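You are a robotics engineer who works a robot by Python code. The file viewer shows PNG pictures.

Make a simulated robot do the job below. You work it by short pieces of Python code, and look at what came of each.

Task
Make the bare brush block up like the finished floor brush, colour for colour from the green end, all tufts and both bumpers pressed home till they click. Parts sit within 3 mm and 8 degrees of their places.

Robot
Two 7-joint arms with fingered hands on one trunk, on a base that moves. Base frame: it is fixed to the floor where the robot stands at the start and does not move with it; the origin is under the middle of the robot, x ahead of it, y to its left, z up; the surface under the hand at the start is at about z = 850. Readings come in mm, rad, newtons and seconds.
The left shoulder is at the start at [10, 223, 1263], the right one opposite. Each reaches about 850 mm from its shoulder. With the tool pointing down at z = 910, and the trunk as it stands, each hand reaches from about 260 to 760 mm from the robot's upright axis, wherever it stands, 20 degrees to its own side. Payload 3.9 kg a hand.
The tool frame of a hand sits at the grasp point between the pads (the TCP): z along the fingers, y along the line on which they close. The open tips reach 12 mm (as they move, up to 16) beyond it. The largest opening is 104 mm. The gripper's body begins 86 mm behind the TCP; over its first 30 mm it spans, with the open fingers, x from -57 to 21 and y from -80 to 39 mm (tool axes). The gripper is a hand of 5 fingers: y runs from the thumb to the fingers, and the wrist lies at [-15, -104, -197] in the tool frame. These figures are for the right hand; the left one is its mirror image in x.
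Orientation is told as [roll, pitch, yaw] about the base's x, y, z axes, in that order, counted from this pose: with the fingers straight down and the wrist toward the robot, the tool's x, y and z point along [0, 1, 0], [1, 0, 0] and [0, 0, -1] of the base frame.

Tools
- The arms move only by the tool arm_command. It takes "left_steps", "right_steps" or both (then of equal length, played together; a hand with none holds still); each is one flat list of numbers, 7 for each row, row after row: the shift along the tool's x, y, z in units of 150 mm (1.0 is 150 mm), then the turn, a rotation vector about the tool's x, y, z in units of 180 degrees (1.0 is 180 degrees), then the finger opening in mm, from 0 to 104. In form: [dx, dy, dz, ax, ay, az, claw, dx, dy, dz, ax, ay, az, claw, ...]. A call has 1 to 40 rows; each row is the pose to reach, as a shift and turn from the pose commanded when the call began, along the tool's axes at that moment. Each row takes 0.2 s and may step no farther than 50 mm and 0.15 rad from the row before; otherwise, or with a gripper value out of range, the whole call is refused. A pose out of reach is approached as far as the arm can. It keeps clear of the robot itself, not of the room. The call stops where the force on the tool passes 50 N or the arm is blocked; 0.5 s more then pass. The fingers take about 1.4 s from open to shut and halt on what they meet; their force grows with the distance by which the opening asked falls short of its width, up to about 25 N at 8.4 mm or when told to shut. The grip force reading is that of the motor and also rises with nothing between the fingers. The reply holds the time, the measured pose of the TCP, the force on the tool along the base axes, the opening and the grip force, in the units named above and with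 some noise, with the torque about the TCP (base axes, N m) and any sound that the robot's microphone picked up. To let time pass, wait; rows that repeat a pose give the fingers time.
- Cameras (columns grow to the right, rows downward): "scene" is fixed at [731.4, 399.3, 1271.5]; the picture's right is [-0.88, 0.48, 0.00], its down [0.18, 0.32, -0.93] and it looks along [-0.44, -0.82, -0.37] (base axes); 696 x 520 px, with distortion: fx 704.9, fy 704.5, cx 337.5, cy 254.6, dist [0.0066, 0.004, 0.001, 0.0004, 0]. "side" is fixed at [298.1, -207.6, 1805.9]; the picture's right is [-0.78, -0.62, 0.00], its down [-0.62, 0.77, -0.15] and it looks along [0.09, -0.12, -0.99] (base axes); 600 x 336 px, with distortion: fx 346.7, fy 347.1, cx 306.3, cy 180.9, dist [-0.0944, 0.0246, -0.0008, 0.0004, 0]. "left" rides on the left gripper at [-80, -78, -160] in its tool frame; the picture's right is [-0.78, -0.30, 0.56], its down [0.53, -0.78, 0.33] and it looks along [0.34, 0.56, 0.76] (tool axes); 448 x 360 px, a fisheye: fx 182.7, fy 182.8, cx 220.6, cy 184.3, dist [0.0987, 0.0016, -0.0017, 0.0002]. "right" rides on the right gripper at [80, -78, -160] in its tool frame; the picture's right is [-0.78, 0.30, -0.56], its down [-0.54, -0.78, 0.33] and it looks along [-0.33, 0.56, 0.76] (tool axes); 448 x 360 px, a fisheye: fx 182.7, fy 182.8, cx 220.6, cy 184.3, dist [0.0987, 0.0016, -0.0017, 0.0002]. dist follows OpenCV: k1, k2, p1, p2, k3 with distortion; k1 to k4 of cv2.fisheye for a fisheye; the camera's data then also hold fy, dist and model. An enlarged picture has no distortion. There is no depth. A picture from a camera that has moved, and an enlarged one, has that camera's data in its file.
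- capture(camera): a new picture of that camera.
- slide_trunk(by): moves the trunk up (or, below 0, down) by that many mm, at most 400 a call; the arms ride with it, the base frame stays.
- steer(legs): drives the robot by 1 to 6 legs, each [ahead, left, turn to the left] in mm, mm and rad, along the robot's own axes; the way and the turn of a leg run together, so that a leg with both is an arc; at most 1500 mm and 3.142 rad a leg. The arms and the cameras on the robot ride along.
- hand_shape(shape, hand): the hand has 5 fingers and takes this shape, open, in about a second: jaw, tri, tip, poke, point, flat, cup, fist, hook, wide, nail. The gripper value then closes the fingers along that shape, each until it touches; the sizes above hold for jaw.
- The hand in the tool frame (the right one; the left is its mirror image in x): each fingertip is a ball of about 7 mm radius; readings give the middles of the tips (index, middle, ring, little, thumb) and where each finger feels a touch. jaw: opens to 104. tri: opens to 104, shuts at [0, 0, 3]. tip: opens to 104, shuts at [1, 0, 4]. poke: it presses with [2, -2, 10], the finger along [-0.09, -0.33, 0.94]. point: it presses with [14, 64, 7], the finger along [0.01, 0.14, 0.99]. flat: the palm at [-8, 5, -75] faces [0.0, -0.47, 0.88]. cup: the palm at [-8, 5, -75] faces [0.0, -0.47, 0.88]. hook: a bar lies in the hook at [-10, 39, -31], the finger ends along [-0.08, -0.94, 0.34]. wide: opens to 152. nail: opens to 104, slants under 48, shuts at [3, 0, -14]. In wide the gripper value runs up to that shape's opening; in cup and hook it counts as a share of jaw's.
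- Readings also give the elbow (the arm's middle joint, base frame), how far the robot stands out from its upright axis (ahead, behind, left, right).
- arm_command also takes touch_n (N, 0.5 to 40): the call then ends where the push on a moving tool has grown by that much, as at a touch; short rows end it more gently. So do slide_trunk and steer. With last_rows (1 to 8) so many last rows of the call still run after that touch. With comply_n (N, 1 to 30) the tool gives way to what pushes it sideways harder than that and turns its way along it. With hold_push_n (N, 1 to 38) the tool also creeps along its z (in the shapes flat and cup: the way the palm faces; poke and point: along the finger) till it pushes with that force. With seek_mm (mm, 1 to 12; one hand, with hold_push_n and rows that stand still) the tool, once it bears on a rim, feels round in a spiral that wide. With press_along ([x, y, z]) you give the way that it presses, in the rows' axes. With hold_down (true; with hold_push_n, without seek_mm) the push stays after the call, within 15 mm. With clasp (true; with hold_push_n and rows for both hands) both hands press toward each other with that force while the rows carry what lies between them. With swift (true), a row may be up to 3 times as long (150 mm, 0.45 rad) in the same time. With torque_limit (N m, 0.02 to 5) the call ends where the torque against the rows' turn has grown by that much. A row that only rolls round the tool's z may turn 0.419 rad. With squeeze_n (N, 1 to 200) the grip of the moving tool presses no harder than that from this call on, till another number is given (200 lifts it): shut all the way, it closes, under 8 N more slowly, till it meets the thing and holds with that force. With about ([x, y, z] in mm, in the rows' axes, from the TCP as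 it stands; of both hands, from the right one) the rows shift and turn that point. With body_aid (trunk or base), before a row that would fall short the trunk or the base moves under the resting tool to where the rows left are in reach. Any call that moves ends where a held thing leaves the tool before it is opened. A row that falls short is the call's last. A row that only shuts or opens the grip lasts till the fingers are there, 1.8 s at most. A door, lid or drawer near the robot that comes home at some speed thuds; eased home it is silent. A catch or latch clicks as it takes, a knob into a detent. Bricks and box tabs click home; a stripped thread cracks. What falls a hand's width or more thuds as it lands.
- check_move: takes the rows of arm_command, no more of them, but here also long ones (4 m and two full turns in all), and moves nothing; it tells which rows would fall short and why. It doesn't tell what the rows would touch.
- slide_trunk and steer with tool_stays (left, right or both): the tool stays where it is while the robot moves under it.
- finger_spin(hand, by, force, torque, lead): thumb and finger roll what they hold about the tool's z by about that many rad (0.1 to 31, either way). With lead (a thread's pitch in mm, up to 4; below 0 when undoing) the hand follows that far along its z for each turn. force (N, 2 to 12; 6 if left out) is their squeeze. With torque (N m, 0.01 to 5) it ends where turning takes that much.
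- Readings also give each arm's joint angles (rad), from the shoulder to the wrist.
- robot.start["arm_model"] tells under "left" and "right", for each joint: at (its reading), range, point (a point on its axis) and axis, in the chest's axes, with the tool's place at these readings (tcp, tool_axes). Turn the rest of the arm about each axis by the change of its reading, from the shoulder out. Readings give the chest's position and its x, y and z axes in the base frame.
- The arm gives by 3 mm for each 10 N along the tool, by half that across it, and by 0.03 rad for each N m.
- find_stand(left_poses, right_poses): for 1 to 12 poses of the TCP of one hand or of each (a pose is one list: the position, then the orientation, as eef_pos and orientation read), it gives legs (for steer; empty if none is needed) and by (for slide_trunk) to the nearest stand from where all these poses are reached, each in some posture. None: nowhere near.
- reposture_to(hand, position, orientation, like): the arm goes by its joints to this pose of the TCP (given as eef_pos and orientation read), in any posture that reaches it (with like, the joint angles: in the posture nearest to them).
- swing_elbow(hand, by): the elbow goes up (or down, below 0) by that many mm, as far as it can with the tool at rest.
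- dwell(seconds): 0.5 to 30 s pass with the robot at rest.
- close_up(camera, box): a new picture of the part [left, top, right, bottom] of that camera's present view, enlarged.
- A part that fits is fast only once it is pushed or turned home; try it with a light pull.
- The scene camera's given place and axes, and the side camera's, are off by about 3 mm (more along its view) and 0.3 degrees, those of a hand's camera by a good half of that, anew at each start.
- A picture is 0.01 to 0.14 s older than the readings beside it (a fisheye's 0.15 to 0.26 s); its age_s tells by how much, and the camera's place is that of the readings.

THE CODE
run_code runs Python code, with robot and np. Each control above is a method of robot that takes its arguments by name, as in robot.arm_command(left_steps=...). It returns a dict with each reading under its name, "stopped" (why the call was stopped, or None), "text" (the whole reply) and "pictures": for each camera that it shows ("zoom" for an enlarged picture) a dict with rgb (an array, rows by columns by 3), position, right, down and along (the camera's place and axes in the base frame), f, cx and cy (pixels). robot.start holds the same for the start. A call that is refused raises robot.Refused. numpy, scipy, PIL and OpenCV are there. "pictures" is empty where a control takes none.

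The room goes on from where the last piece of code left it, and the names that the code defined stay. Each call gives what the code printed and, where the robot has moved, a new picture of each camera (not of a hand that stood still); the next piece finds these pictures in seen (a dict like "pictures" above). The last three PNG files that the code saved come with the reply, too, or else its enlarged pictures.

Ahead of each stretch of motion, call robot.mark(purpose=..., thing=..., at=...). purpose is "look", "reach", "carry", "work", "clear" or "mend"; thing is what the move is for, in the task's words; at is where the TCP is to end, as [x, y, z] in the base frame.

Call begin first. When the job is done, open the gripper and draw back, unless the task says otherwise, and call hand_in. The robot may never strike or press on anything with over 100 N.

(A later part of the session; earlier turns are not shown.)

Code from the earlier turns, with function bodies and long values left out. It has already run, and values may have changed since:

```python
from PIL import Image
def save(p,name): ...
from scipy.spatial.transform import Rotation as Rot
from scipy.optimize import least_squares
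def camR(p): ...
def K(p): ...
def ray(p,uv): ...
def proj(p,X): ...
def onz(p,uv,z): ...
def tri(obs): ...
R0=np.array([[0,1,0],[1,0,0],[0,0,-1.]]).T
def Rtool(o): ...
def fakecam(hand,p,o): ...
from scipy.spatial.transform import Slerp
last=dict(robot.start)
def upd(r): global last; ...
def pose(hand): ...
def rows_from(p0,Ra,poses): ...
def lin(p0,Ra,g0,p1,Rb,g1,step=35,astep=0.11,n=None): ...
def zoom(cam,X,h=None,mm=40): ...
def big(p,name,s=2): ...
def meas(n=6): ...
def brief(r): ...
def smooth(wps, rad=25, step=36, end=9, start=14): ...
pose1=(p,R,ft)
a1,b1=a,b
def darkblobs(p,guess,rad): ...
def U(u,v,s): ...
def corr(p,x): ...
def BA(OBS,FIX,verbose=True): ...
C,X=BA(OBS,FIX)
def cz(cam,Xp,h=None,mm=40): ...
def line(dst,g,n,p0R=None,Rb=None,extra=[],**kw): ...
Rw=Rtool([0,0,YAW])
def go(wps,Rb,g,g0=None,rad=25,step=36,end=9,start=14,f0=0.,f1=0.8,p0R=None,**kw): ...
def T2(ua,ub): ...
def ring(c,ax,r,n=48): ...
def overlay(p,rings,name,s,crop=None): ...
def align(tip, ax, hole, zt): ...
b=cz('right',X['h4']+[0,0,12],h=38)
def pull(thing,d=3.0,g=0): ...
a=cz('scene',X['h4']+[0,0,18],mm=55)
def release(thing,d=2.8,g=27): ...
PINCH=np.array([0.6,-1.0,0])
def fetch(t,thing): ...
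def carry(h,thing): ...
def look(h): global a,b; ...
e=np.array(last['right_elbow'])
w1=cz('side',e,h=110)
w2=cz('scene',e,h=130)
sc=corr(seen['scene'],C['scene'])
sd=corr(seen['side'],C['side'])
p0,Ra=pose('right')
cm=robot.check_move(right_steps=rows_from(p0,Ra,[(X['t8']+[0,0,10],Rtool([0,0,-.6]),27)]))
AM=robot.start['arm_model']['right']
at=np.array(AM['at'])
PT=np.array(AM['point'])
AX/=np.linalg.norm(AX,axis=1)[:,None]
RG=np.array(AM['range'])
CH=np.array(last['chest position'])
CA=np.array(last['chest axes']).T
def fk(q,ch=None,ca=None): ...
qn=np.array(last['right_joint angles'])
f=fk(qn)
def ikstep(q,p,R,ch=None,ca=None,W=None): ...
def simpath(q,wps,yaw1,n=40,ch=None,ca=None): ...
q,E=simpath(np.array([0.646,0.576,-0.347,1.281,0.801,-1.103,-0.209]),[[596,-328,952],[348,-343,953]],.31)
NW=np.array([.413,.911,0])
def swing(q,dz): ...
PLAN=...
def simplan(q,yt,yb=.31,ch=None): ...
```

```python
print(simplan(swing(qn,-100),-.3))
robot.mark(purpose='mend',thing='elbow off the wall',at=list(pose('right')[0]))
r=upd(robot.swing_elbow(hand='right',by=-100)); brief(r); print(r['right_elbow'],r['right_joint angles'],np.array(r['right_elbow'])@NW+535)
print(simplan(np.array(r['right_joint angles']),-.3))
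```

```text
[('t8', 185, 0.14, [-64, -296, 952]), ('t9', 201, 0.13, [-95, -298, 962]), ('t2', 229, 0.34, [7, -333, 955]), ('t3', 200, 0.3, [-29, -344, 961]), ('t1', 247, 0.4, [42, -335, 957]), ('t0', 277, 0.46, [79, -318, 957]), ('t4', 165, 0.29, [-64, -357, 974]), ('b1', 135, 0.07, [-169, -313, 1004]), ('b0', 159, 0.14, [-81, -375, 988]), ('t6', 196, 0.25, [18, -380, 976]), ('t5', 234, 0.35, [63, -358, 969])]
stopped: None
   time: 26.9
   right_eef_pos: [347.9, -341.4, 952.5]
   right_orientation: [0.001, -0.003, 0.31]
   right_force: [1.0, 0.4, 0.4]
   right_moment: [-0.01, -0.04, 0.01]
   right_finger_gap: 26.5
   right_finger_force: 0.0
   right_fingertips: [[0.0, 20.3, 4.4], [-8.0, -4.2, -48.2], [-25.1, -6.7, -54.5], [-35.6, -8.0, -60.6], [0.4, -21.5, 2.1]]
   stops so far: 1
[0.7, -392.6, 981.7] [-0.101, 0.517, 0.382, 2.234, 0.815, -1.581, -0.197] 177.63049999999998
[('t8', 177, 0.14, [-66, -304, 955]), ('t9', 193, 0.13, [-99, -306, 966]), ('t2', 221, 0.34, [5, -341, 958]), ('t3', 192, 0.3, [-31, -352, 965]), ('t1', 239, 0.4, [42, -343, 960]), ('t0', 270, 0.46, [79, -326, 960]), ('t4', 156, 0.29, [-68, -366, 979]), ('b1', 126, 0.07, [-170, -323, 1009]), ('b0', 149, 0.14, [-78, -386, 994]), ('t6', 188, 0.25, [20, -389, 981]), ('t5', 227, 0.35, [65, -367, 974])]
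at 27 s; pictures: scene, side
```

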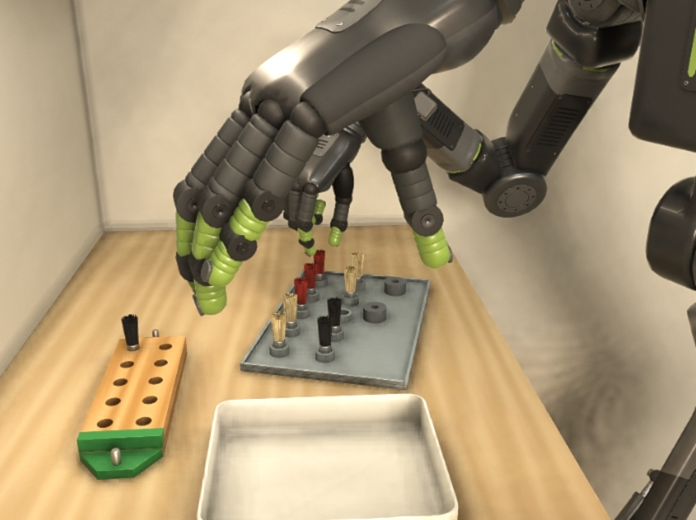

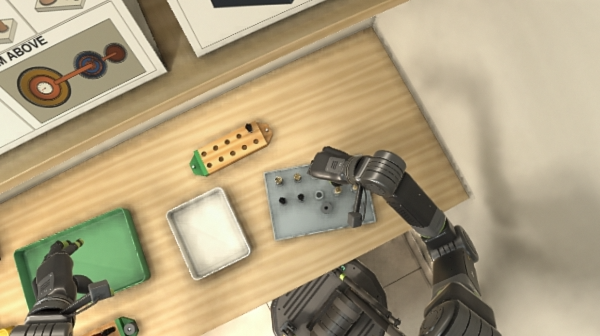

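```python
def elbow_ok(poses):
    q=np.array(last['right_joint angles']); E=[]
    for p,R,g in poses:
        q=ikstep(q,np.array(p),R); E.append(fk(q)[2][3])
    E=np.array(E); w=(E@NW).min()+535; low=E[:,2].min()
    if w<112 or low<940: raise RuntimeError('elbow too near: wall %.0f z %.0f'%(w,low))
    return w
def go(wps,Rb,g,g0=None,rad=25,step=36,end=9,start=14,f0=0.,f1=0.85,**kw):
    p0,Ra=pose('right'); sl=Slerp([0,1],Rot.from_matrix([Ra,Rb])); ang=np.linalg.norm(Rot.from_matrix(Ra.T@Rb).as_rotvec())
    if g0 is None: g0=g
    while True:
        P,t=smooth([p0]+list(wps),rad,step,end,start); tt=np.clip((t-f0)/(f1-f0),0,1)
        if np.diff(np.r_[0,tt]).max()*ang<0.135: break
        step*=.9
    poses=[(p,sl(s).as_matrix(),g0+(g-g0)*s) for p,s in zip(P,tt)]
    elbow_ok(poses)
    return upd(robot.arm_command(right_steps=rows_from(p0,Ra,poses),**kw))
Rt_=Rtool([0,0,-.3])
def fetch(t,thing,direct=False):
    G=X[t]-Rt_@PINCH; G[2]=900.5
    p0,Ra=pose('right')
    robot.mark(purpose='reach',thing=thing,at=list(G))
    wps=[[p0[0],p0[1],952],[G[0],G[1],952],G+[0,0,19]]
    r=go(wps[1:] if direct else wps,Rt_,27,rad=20,start=12,f0=0 if direct else .1)
    print('hover',r['stopped'],np.array(r['right_eef_pos'])-G,r['right_orientation'],r['right_force'],'elbow',r['right_elbow'],np.array(r['right_elbow'])@NW+535)
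    if r['stopped'] or np.hypot(*(np.array(r['right_eef_pos'])-G)[:2])>4.5: return False
    r=line(G,27,2,extra=[([0,0,0],0)])
    print('grip',r['stopped'],np.array(r['right_eef_pos'])-G,r['right_finger_gap'],r['right_finger_force'],[l for l in r['text'].split('\n') if 'right_touch' in l])
    return (not r['stopped']) and 8<r['right_finger_gap']<16
def carry(h,thing):
    p0,Ra=pose('right'); H=X[h]-Rw@PINCH+[0,0,49]
    robot.mark(purpose='carry',thing=thing,at=list(H-[0,0,20]))
    r=go([[p0[0],p0[1],975],[H[0],H[1],975],H],Rw,0,rad=[22,22],start=10,f0=.12); brief(r); print('elbow',r['right_elbow'])
if fetch('t8','natural tuft',direct=True):
    carry('h9','natural tuft'); look('h9')
```

```text
hover None [-1.11 -0.08 20.1 ] [0.001, -0.003, -0.299] [0.5, 0.1, -0.2] elbow [-59.2, -313.3, 955.3] 225.1341
grip None [ 1.09  1.02 -0.2 ] 11.0 20.4 ['right_touch: [[0.0, 7.0, 3.2], -, -, -, [-0.7, -9.0, 2.5]]']
stopped: None
   time: 33.9
   right_eef_pos: [566.3, -314.0, 923.5]
   right_orientation: [-0.002, 0.001, 0.305]
   right_force: [-0.6, -1.1, -0.3]
   right_moment: [-0.01, 0.03, -0.02]
   right_finger_gap: 9.8
   right_finger_force: 25.4
   right_fingertips: [[0.8, 8.6, 3.8], [-8.0, -2.8, -58.2], [-24.9, -4.1, -66.0], [-37.1, -5.2, -71.1], [0.5, -14.2, 2.2]]
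   right_touch: [[-0.2, 6.2, 2.9], -, -, -, [0.3, -9.1, 2.7]]
   stops so far: 1
elbow [184.7, -349.4, 1018.6]
at 34 s; pictures: scene, right, side, a.png, b.png
```

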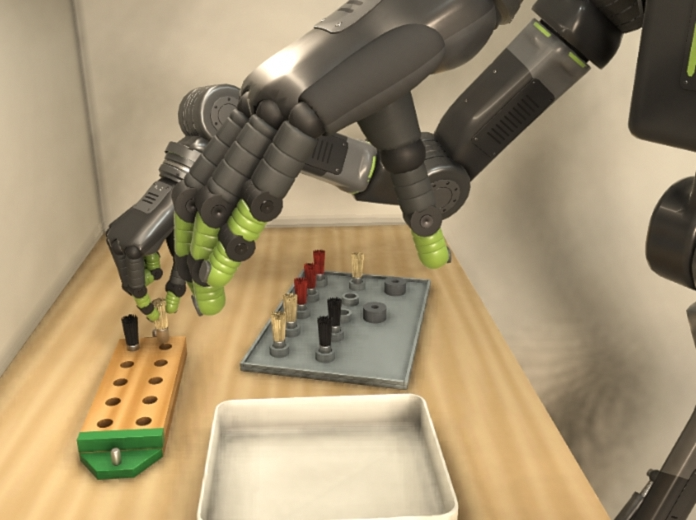

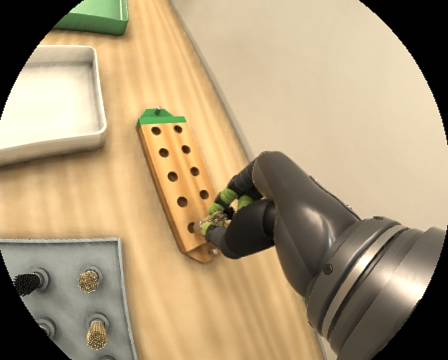

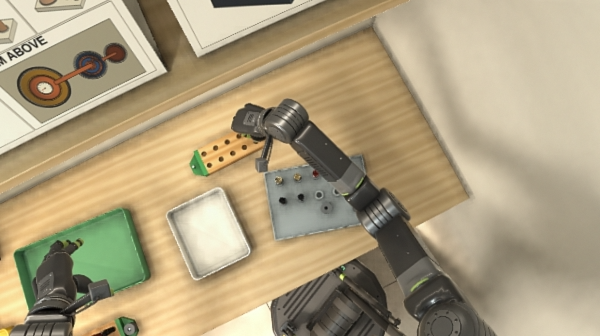

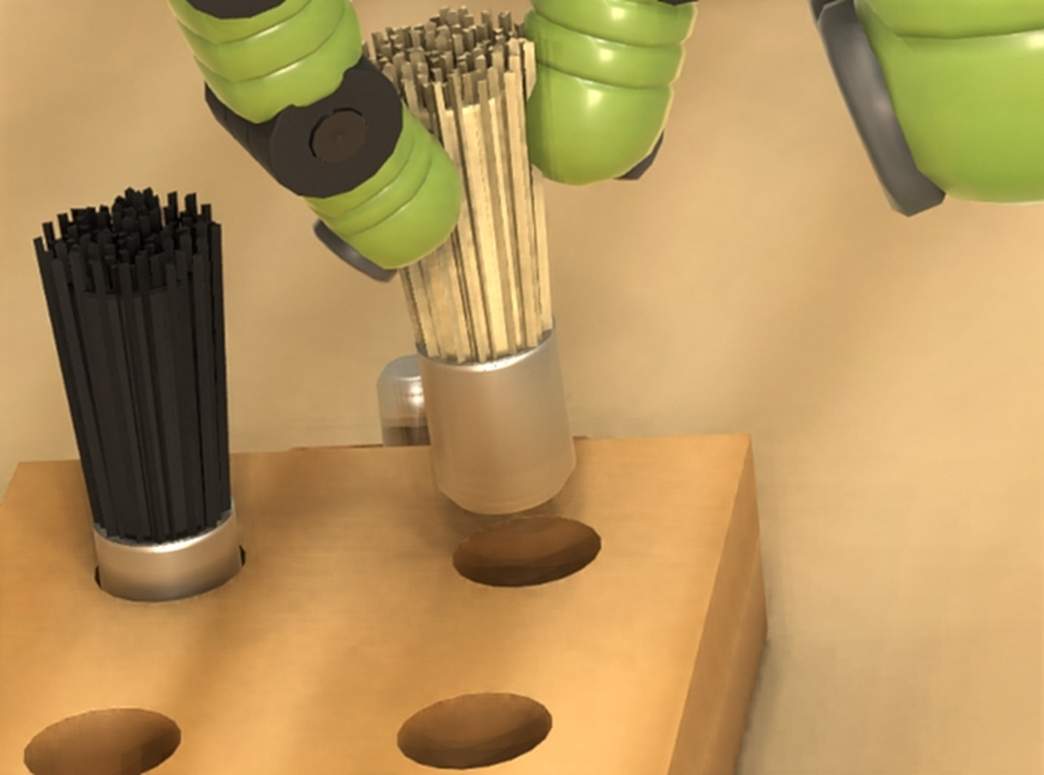

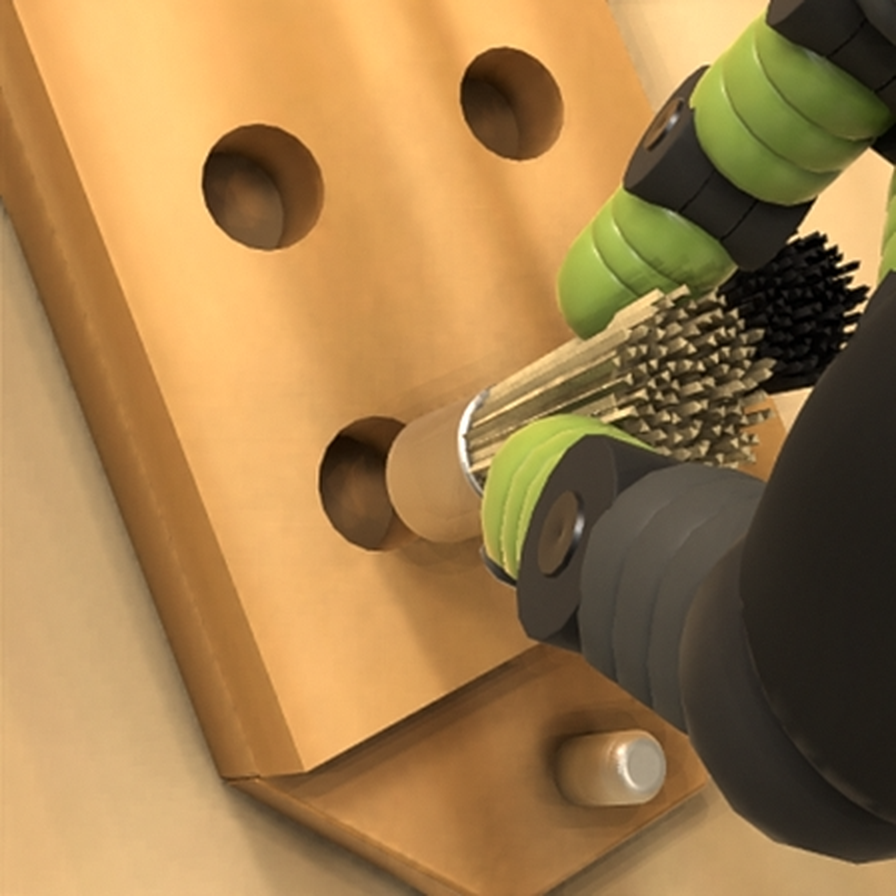

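```python
def assess(sa,sb,ha,hb,ta,tb):
    s,e1=T2(sa,sb); h,e2=T2(ha,hb); t,e3=T2(ta,tb); ax=(t-s)/np.linalg.norm(t-s); tip=s-2.5*ax
    print('tip',tip,'hole',h,'shift',h-tip,'tilt',np.degrees(np.arccos(ax[2])).round(1),ax,e1,e2,e3)
    rg=[(ring(s,ax,7),(0,0,255)),(ring(t,ax,8.8),(255,0,0)),(ring(s+15.5*ax,ax,7),(0,255,255)),(ring(h,[0,0,1],7.4),(0,255,0))]
    Image.fromarray(np.hstack([overlay(a,rg,None,1.5)[:700,300:760],overlay(b,rg,None,2)[100:800,260:860]])).save('c.png')
    return tip,ax,h
def insert(tip,h,thing,depth=12,g=0,touch=7):
    p0,Ra=pose('right'); d=h-tip; p1=p0+d+[0,0,3]
    poses=[(p0+(p1-p0)*[1,1,.55],Ra,g),(p1,Ra,g)]+[(p1-[0,0,k],Ra,g) for k in np.arange(4,depth+3+6.1,3.5)]
    robot.mark(purpose='work',thing=thing,at=list(p0+d-[0,0,depth]))
    r=upd(robot.arm_command(right_steps=rows_from(p0,Ra,poses),touch_n=touch)); brief(r)
    print('off expected home',np.array(r['right_eef_pos'])-(p0+d-[0,0,depth])); return r
def blockpose(h,Xh):
    d=Xh-X[h]; d[2]=0
    for n in ['h%d'%i for i in range(10)]+['p0','p1']: X[n]=X[n]+d
tip,ax,h=assess((505.5,471),(445,477),(527,551.5),(379,484),(453,45),(693,378))
if np.hypot(*(h-tip)[:2])<4 and ax[2]>.997:
    r=insert(tip,h,'natural tuft')
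    if 'heard' in r['text']:
        r=pull('natural tuft',2.5); brief(r)
    a=cz('scene',X['h9']+[0,0,18],mm=55); big(a,'a.png',1.5)
```

```text
tip [ 566.04 -317.71  881.5 ] hole [ 564.72 -315.1   875.1 ] shift [-1.32  2.61 -6.4 ] tilt 1.9 [0.02 0.03 1.  ] [1.2, 1.2] [0.4, 0.4] [1.1, 1.1]
stopped: None
   time: 35.7
   right_eef_pos: [564.9, -312.4, 904.4]
   right_orientation: [-0.002, -0.001, 0.305]
   right_force: [-1.7, -0.2, 4.2]
   right_moment: [-0.01, -0.03, -0.03]
   right_finger_gap: 9.8
   right_finger_force: 24.8
   right_fingertips: [[0.8, 8.6, 3.8], [-8.0, -2.8, -58.2], [-24.9, -4.1, -66.0], [-37.1, -5.2, -71.1], [0.5, -14.2, 2.2]]
   right_touch: [[0.0, 5.8, 3.4], -, -, -, [0.7, -9.3, 2.5]]
   heard: snap
   stops so far: 1
off expected home [-0.08 -1.01 -0.7 ]
stopped: None
   time: 37.4
   right_eef_pos: [565.1, -312.6, 904.9]
   right_orientation: [-0.002, -0.001, 0.305]
   right_force: [0.1, 1.0, -2.0]
   right_mean force: [-0.44, -0.01, -0.28]
   right_moment: [-0.02, -0.05, 0.03]
   right_finger_gap: 9.4
   right_finger_force: 24.5
   right_fingertips: [[0.8, 8.6, 3.8], [-8.0, -2.8, -58.2], [-24.9, -4.1, -66.0], [-37.1, -5.2, -71.1], [0.5, -14.2, 2.2]]
   right_touch: [[-0.2, 6.2, 3.1], -, -, -, [0.0, -9.5, 2.2]]
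   stops so far: 1
at 37 s; pictures: scene, right, side, c.png, a.png
```

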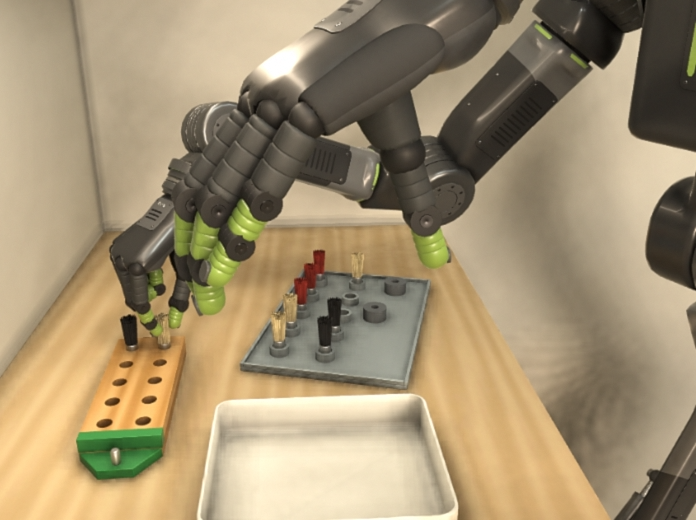

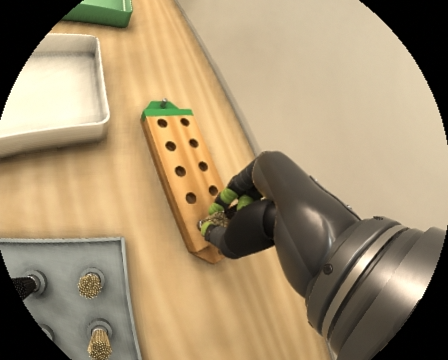

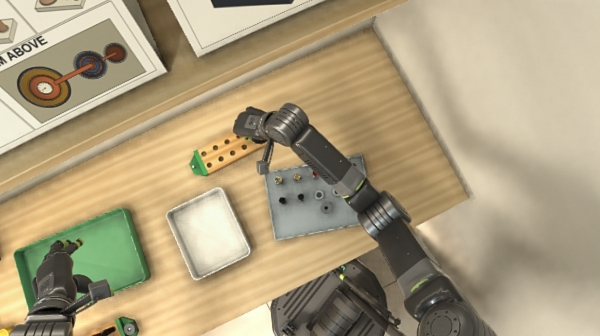

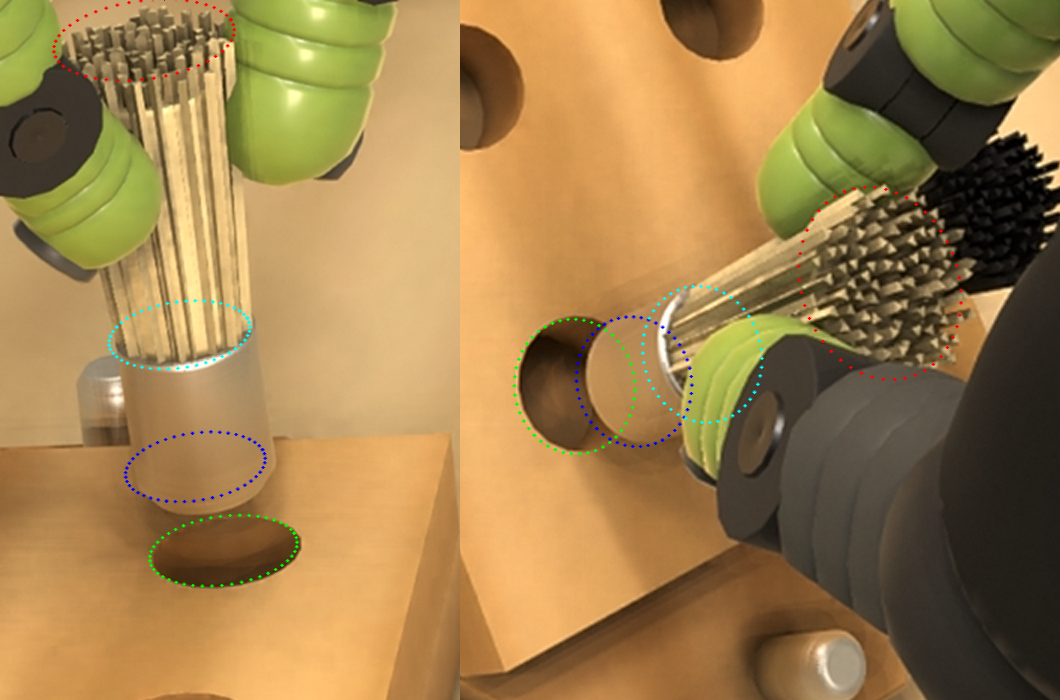

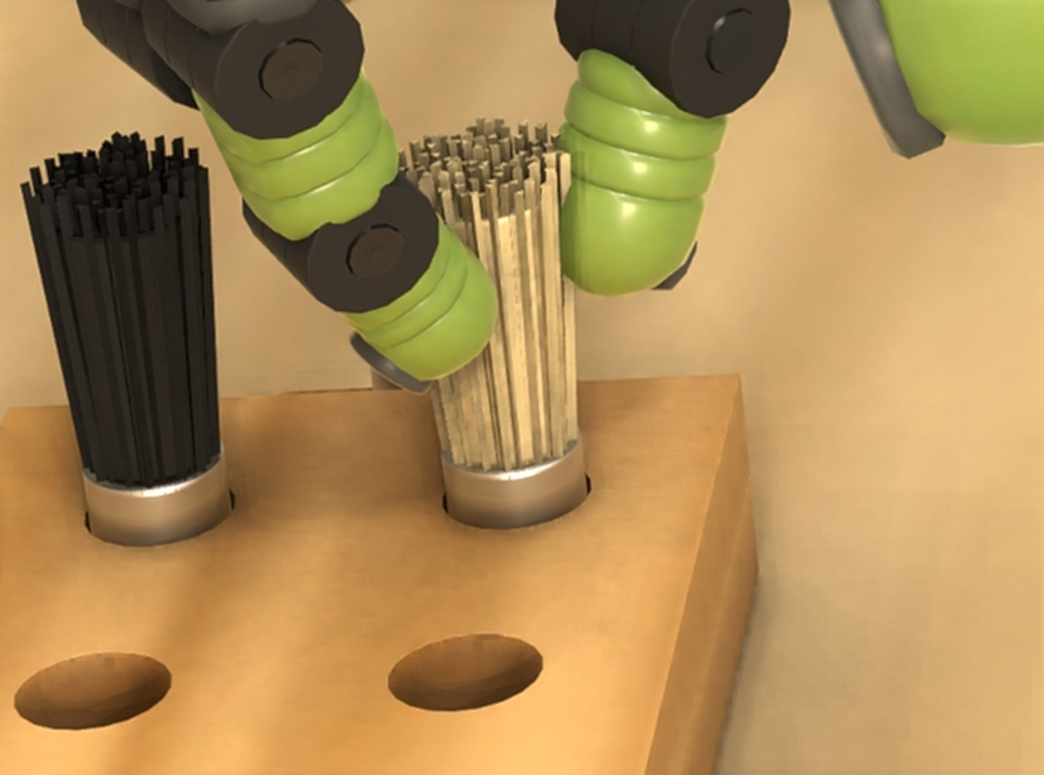

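```python
import time
r=pull('natural tuft',2.0); brief(r)
a=cz('scene',X['h9']+[0,0,18],mm=55); big(a,'a.png',1.5)
```

```text
stopped: None
   time: 38.4
   right_eef_pos: [565.4, -313.6, 906.1]
   right_orientation: [-0.002, -0.001, 0.305]
   right_force: [0.4, 0.6, -1.8]
   right_mean force: [0.1, 0.52, -1.17]
   right_moment: [0.05, -0.03, 0.03]
   right_finger_gap: 9.4
   right_finger_force: 25.4
   right_fingertips: [[0.8, 8.6, 3.8], [-8.0, -2.8, -58.2], [-24.9, -4.1, -66.0], [-37.1, -5.2, -71.1], [0.5, -14.2, 2.2]]
   right_touch: [[-0.6, 5.6, 3.1], -, -, -, [0.8, -9.3, 2.3]]
   stops so far: 1
at 38 s; pictures: scene, side, a.png
```

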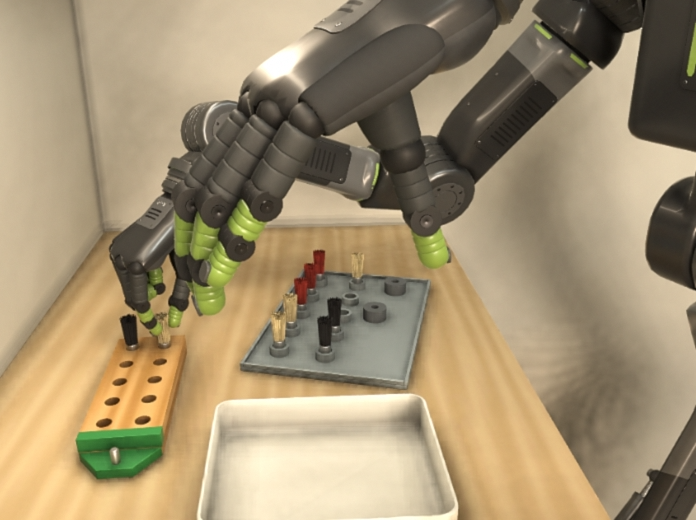

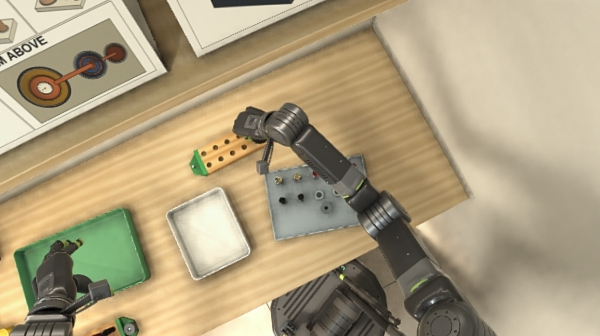

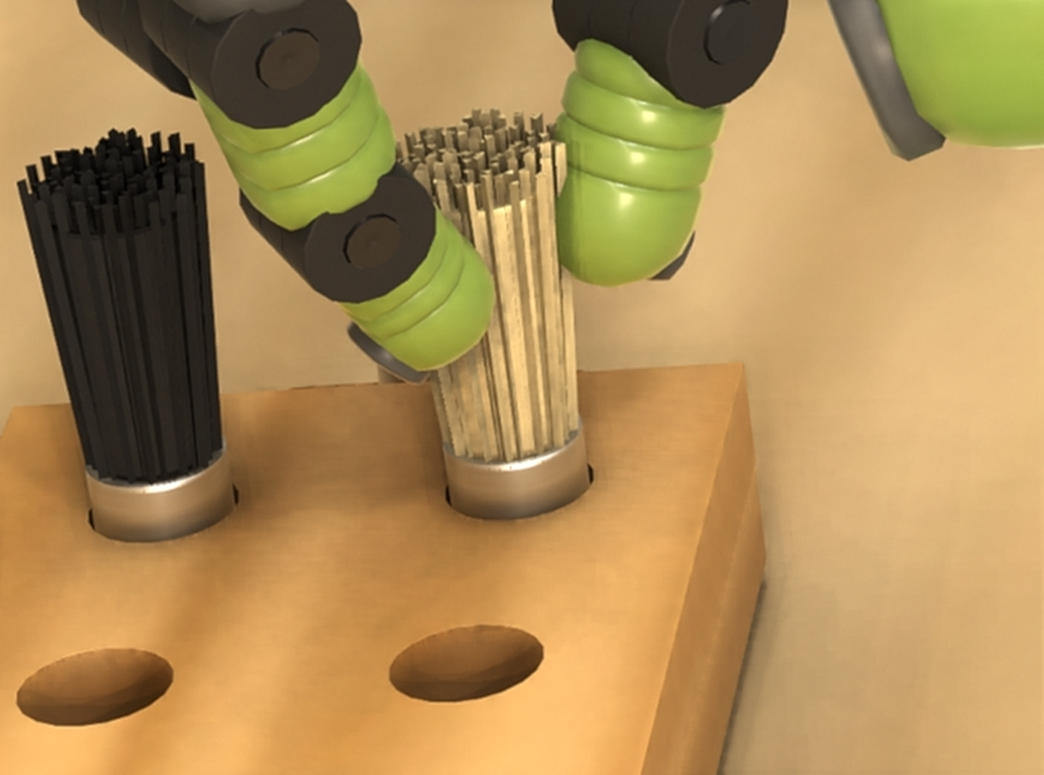

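```python
BN=['h%d'%i for i in range(10)]+['p0','p1']
filled={'h4','h9'}
def blockfit():
    E=[n for n in BN[:10] if n not in filled]; cen=np.mean([X[n] for n in E],0); A=[];B=[]
    for cam,mm,rad in (('side',125,None),('scene',100,None)):
        p=cz(cam,cen,mm=mm); uv=np.atleast_2d(proj(p,[X[n] for n in E]))
        rr=int(14*p['f']/np.linalg.norm(cen-p['position']))
        ok=[i for i in range(len(E)) if rr<uv[i,0]<p['rgb'].shape[1]-rr and rr<uv[i,1]<p['rgb'].shape[0]-rr]
        got=darkblobs(p,uv[ok],rr)
        for i,g in zip(ok,got):
            w=onz(p,g,875.12)
            if np.linalg.norm((w-X[E[i]])[:2])<5: A.append(X[E[i]][:2]);B.append(w[:2])
    A=np.array(A);B=np.array(B); c=A.mean(0)
    def tr(x,P): return (P-c)@np.array([[np.cos(x[2]),np.sin(x[2])],[-np.sin(x[2]),np.cos(x[2])]])+c+x[:2]
    s=least_squares(lambda x:(tr(x,A)-B).ravel(),[0,0,0],loss='soft_l1',f_scale=.3)
    print('block',len(A),'shift',s.x[:2],'turn deg',np.degrees(s.x[2]).round(2),'rms',np.sqrt(np.mean(s.fun**2)).round(2))
    for n in BN: X[n][:2]=tr(s.x,X[n][:2])
def look(h):
    global a,b
    time.sleep(0.6)
    a=cz('scene',X[h]+[0,0,24],mm=55); big(a,'a.png',1.5)
    b=cz('right',X[h]+[0,0,18],h=38); big(b,'b.png',2)
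r=release('natural tuft',1.8); print(r['right_force'],r['right_finger_gap'])
if fetch('t9','natural tuft'):
    blockfit()
    carry('h3','natural tuft'); look('h3')
```

```text
[0.0, 0.0, -1.2] 29.2
hover None [ 0.89 -0.58 18.1 ] [0.003, 0.0, -0.293] [-0.2, 0.5, 0.0] elbow [-91.5, -319.9, 964.8] 205.78160000000003
grip None [-2.41  1.62 -1.1 ] 7.7 25.0 ['right_touch: [[-0.3, 7.1, 4.5], -, -, -, [-1.1, -7.7, 3.8]]']
at 46 s; pictures: scene, right, side
```

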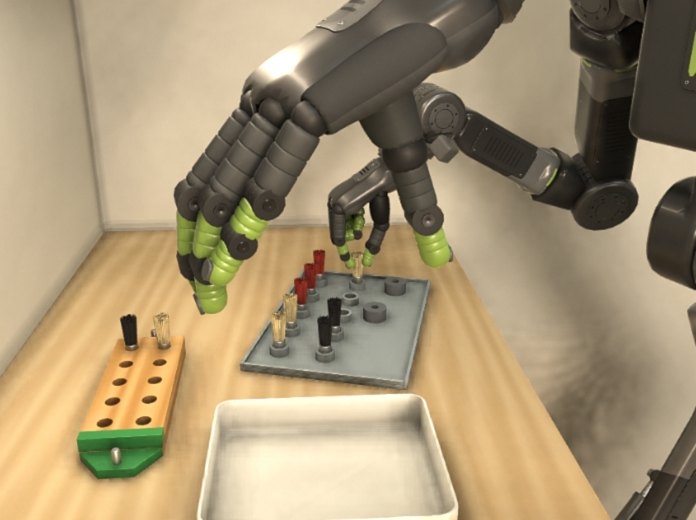

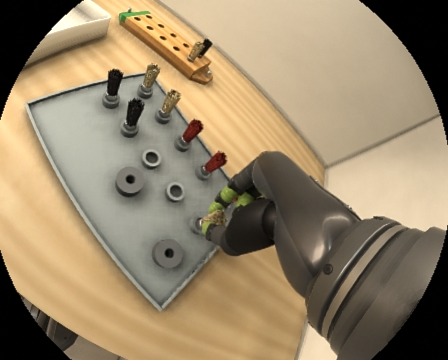

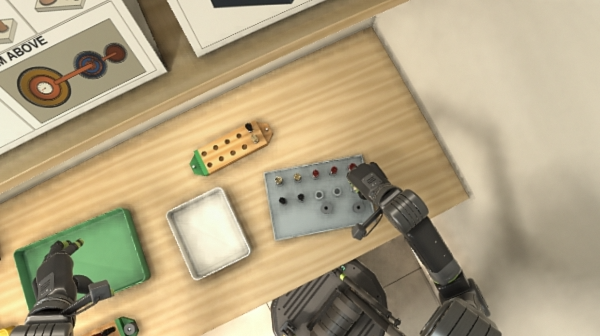

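```python
print(last['right_eef_pos'],last['right_fingertips'],last['chest position'])
G=X['t9']
a=cz('scene',G+[0,0,-18],mm=55); big(a,'a.png',1.5)
b=cz('right',G+[0,0,-20],h=38); big(b,'b.png',2)
for i in range(4):
    c=robot.capture(camera='right')['pictures']['right']; print(c['position']-Rt_@np.array([80,-78,-160]),c['along'])
blockfit()
```

```text
[269.6, -383.0, 899.4] [[1.0, 11.2, 4.3], [-7.7, -3.1, -53.1], [-24.8, -6.8, -62.1], [-35.5, -7.0, -67.0], [-1.1, -12.7, 3.0]] [-29.0, -0.7, 1261.8]
[ 270.87 -383.88  899.9 ] [ 0.44 -0.48 -0.76]
[ 270.87 -383.88  899.9 ] [ 0.44 -0.48 -0.76]
[ 270.87 -383.88  899.9 ] [ 0.44 -0.48 -0.76]
[ 270.87 -383.88  899.9 ] [ 0.44 -0.48 -0.76]
block 16 shift [-0.2  -2.19] turn deg 0.86 rms 0.05
at 46 s; pictures: a.png, b.png
```

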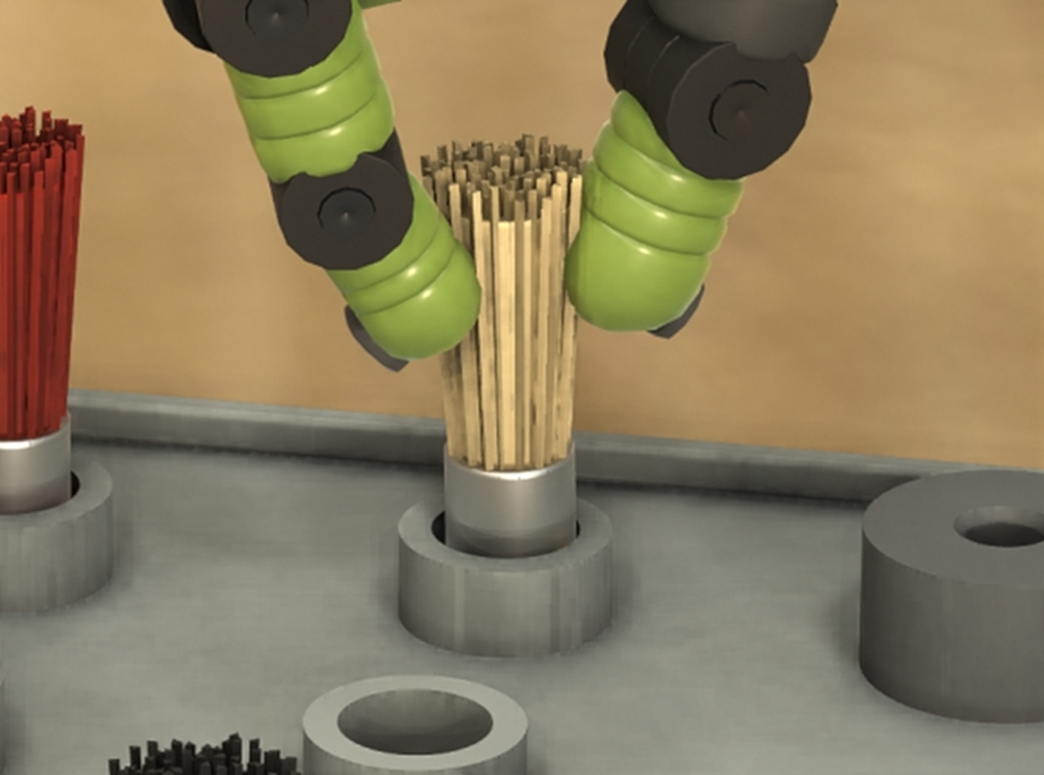

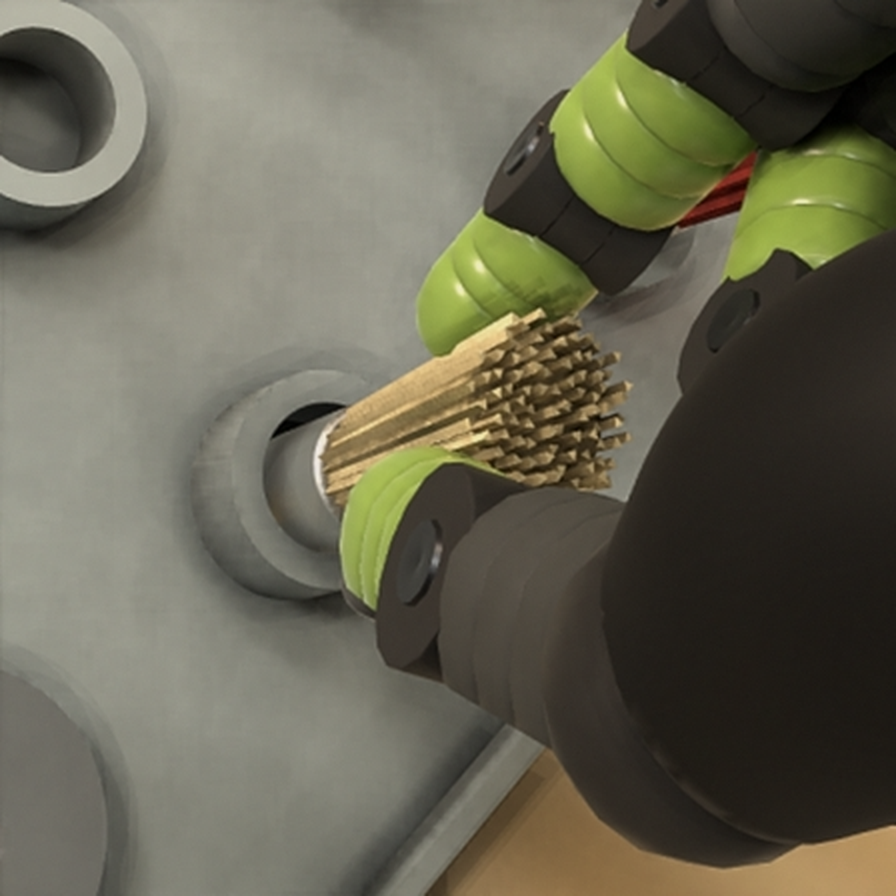

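```python
camR_R=pose1[1].T@camR(b1); CAMP=np.array([80,-78,-160.])
def settled(wait=0.5):
    time.sleep(wait)
    c=robot.capture(camera='right')['pictures']['right']; R=camR(c)@camR_R.T
    p=c['position']-R@CAMP
    last['right_eef_pos']=p.tolist(); last['right_orientation']=Rot.from_matrix(R@R0.T).as_euler('xyz').tolist()
    return p,R
print(settled(0)[0],last['right_orientation'])
def look(h):
    global a,b
    print('settled',settled(0.8)[0])
    a=cz('scene',X[h]+[0,0,24],mm=55); big(a,'a.png',1.5)
    b=cz('right',X[h]+[0,0,18],h=38); big(b,'b.png',2)
carry('h3','natural tuft'); look('h3'); print(X['h3'])
```

```text
[ 271.5  -383.19  899.68] [0.0019689628133997827, 0.0008475819490789682, -0.29331467539902856]
stopped: None
   time: 50.9
   right_eef_pos: [613.6, -300.0, 923.2]
   right_orientation: [-0.002, -0.003, 0.31]
   right_force: [0.9, -0.8, -0.6]
   right_moment: [-0.07, 0.0, 0.01]
   right_finger_gap: 7.6
   right_finger_force: 25.4
   right_fingertips: [[1.0, 11.2, 4.3], [-8.0, -2.2, -59.0], [-25.1, -4.4, -66.4], [-37.1, -5.6, -70.9], [1.7, -12.3, 2.8]]
   right_touch: [[-0.4, 7.5, 4.3], -, -, -, [1.0, -8.3, 3.2]]
   stops so far: 1
elbow [226.2, -336.9, 1040.6]
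settled [ 616.53 -299.41  923.9 ]
[ 612.88 -297.38  875.12]
at 51 s; pictures: scene, right, side, a.png, b.png
```

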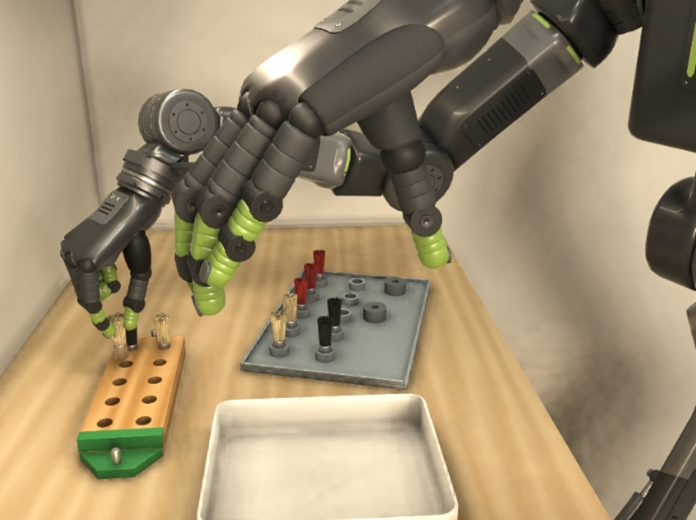

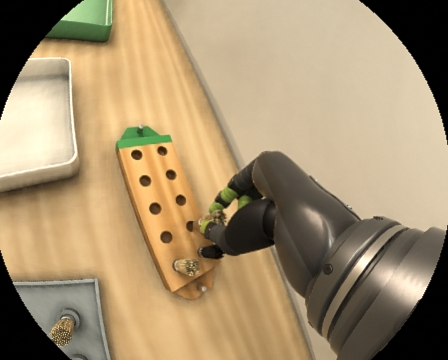

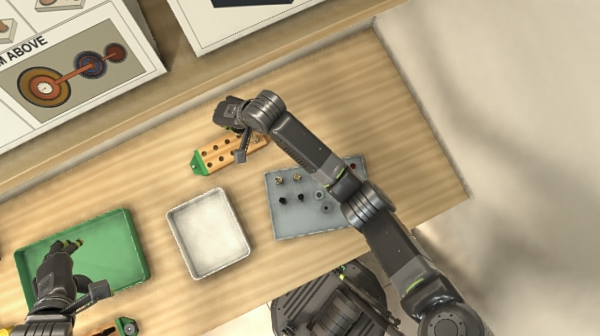

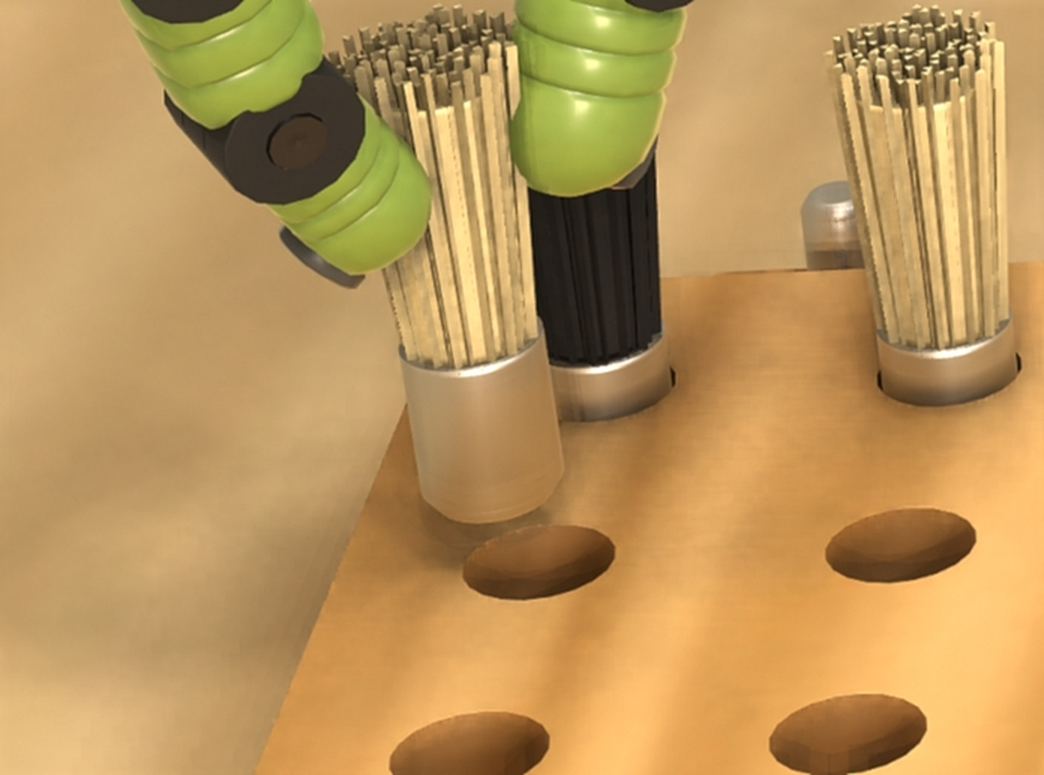

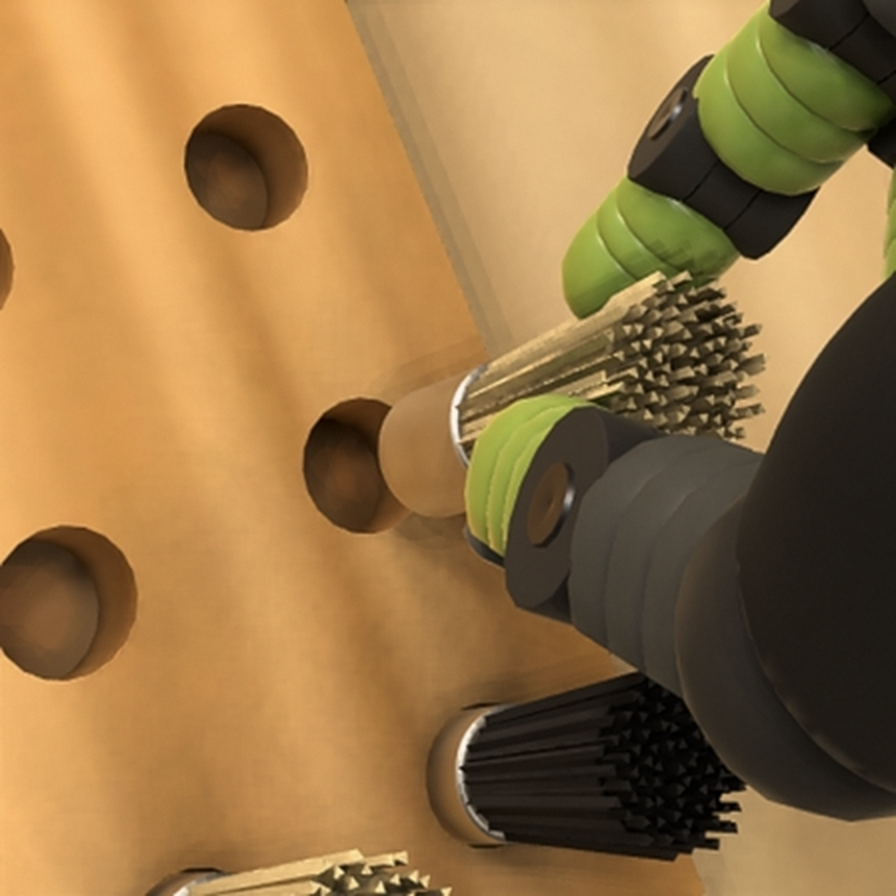

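```python
def prep(*clicks):
    pb=b['position'].copy(); p,R=settled(0)
    now=corr(robot.capture(camera='right')['pictures']['right'],C['right'])
    tip,ax,h=assess(*clicks)
    # carry the tip along with whatever the hand moved since the pictures
    tip2=now['position']+camR(now)@(camR(b).T@(tip-pb)); print('moved since',tip2-tip)
    return tip2,ax,h
def seat(hn,thing,*clicks):
    tip,ax,h=prep(*clicks); print('vs model hole',h-X[hn],'tip in tool',pose('right')[1].T@(tip-pose('right')[0]))
    if np.hypot(*(h-tip)[:2])>5 or ax[2]<.997: print('not pressed'); return
    r=insert(tip,h,thing)
    if 'heard' in r['text']:
        r=pull(thing,2.6+0.4*max(0,r['right_force'][2])); brief(r); filled.add(hn)
    big(cz('scene',X[hn]+[0,0,18],mm=55),'a.png',1.2)
seat('h3','natural tuft',(492,477.5),(438,452),(539.5,562.5),(364,466),(428,50),(688,362))
```

```text
tip [ 616.16 -299.98  882.19] hole [ 613.12 -296.91  875.5 ] shift [-3.04  3.06 -6.68] tilt 0.8 [ 0.01 -0.    1.  ] [0.4, 0.4] [0.3, 0.3] [0.3, 0.3]
moved since [0. 0. 0.]
vs model hole [0.24 0.47 0.39] tip in tool [-0.3  -0.71 41.71]
stopped: None
   time: 52.9
   right_eef_pos: [611.4, -296.3, 903.6]
   right_orientation: [-0.003, -0.006, 0.308]
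   right_force: [0.7, 1.7, 4.0]
   right_moment: [0.0, -0.03, 0.02]
   right_finger_gap: 7.6
   right_finger_force: 24.6
   right_fingertips: [[1.0, 11.2, 4.3], [-8.0, -2.2, -59.0], [-25.1, -4.4, -66.4], [-37.1, -5.6, -70.9], [0.8, -11.1, 3.4]]
   right_touch: [[0.6, 7.7, 4.9], -, -, -, [-0.4, -9.0, 2.6]]
   heard: snap
   stops so far: 1
off expected home [-2.09  0.04 -1.62]
stopped: None
   time: 53.8
   right_eef_pos: [610.2, -297.8, 905.8]
   right_orientation: [-0.002, -0.005, 0.31]
   right_force: [-0.4, 0.4, -2.0]
   right_mean force: [0.31, 0.37, -2.11]
   right_moment: [0.04, -0.05, -0.02]
   right_finger_gap: 7.5
   right_finger_force: 24.8
   right_fingertips: [[1.0, 11.2, 4.3], [-8.0, -2.2, -59.0], [-25.1, -4.4, -66.4], [-37.1, -5.6, -70.9], [0.8, -11.1, 3.4]]
   right_touch: [[0.5, 6.7, 4.3], -, -, -, [-0.1, -8.0, 2.1]]
   stops so far: 1
at 54 s; pictures: scene, right, side, c.png, a.png
```

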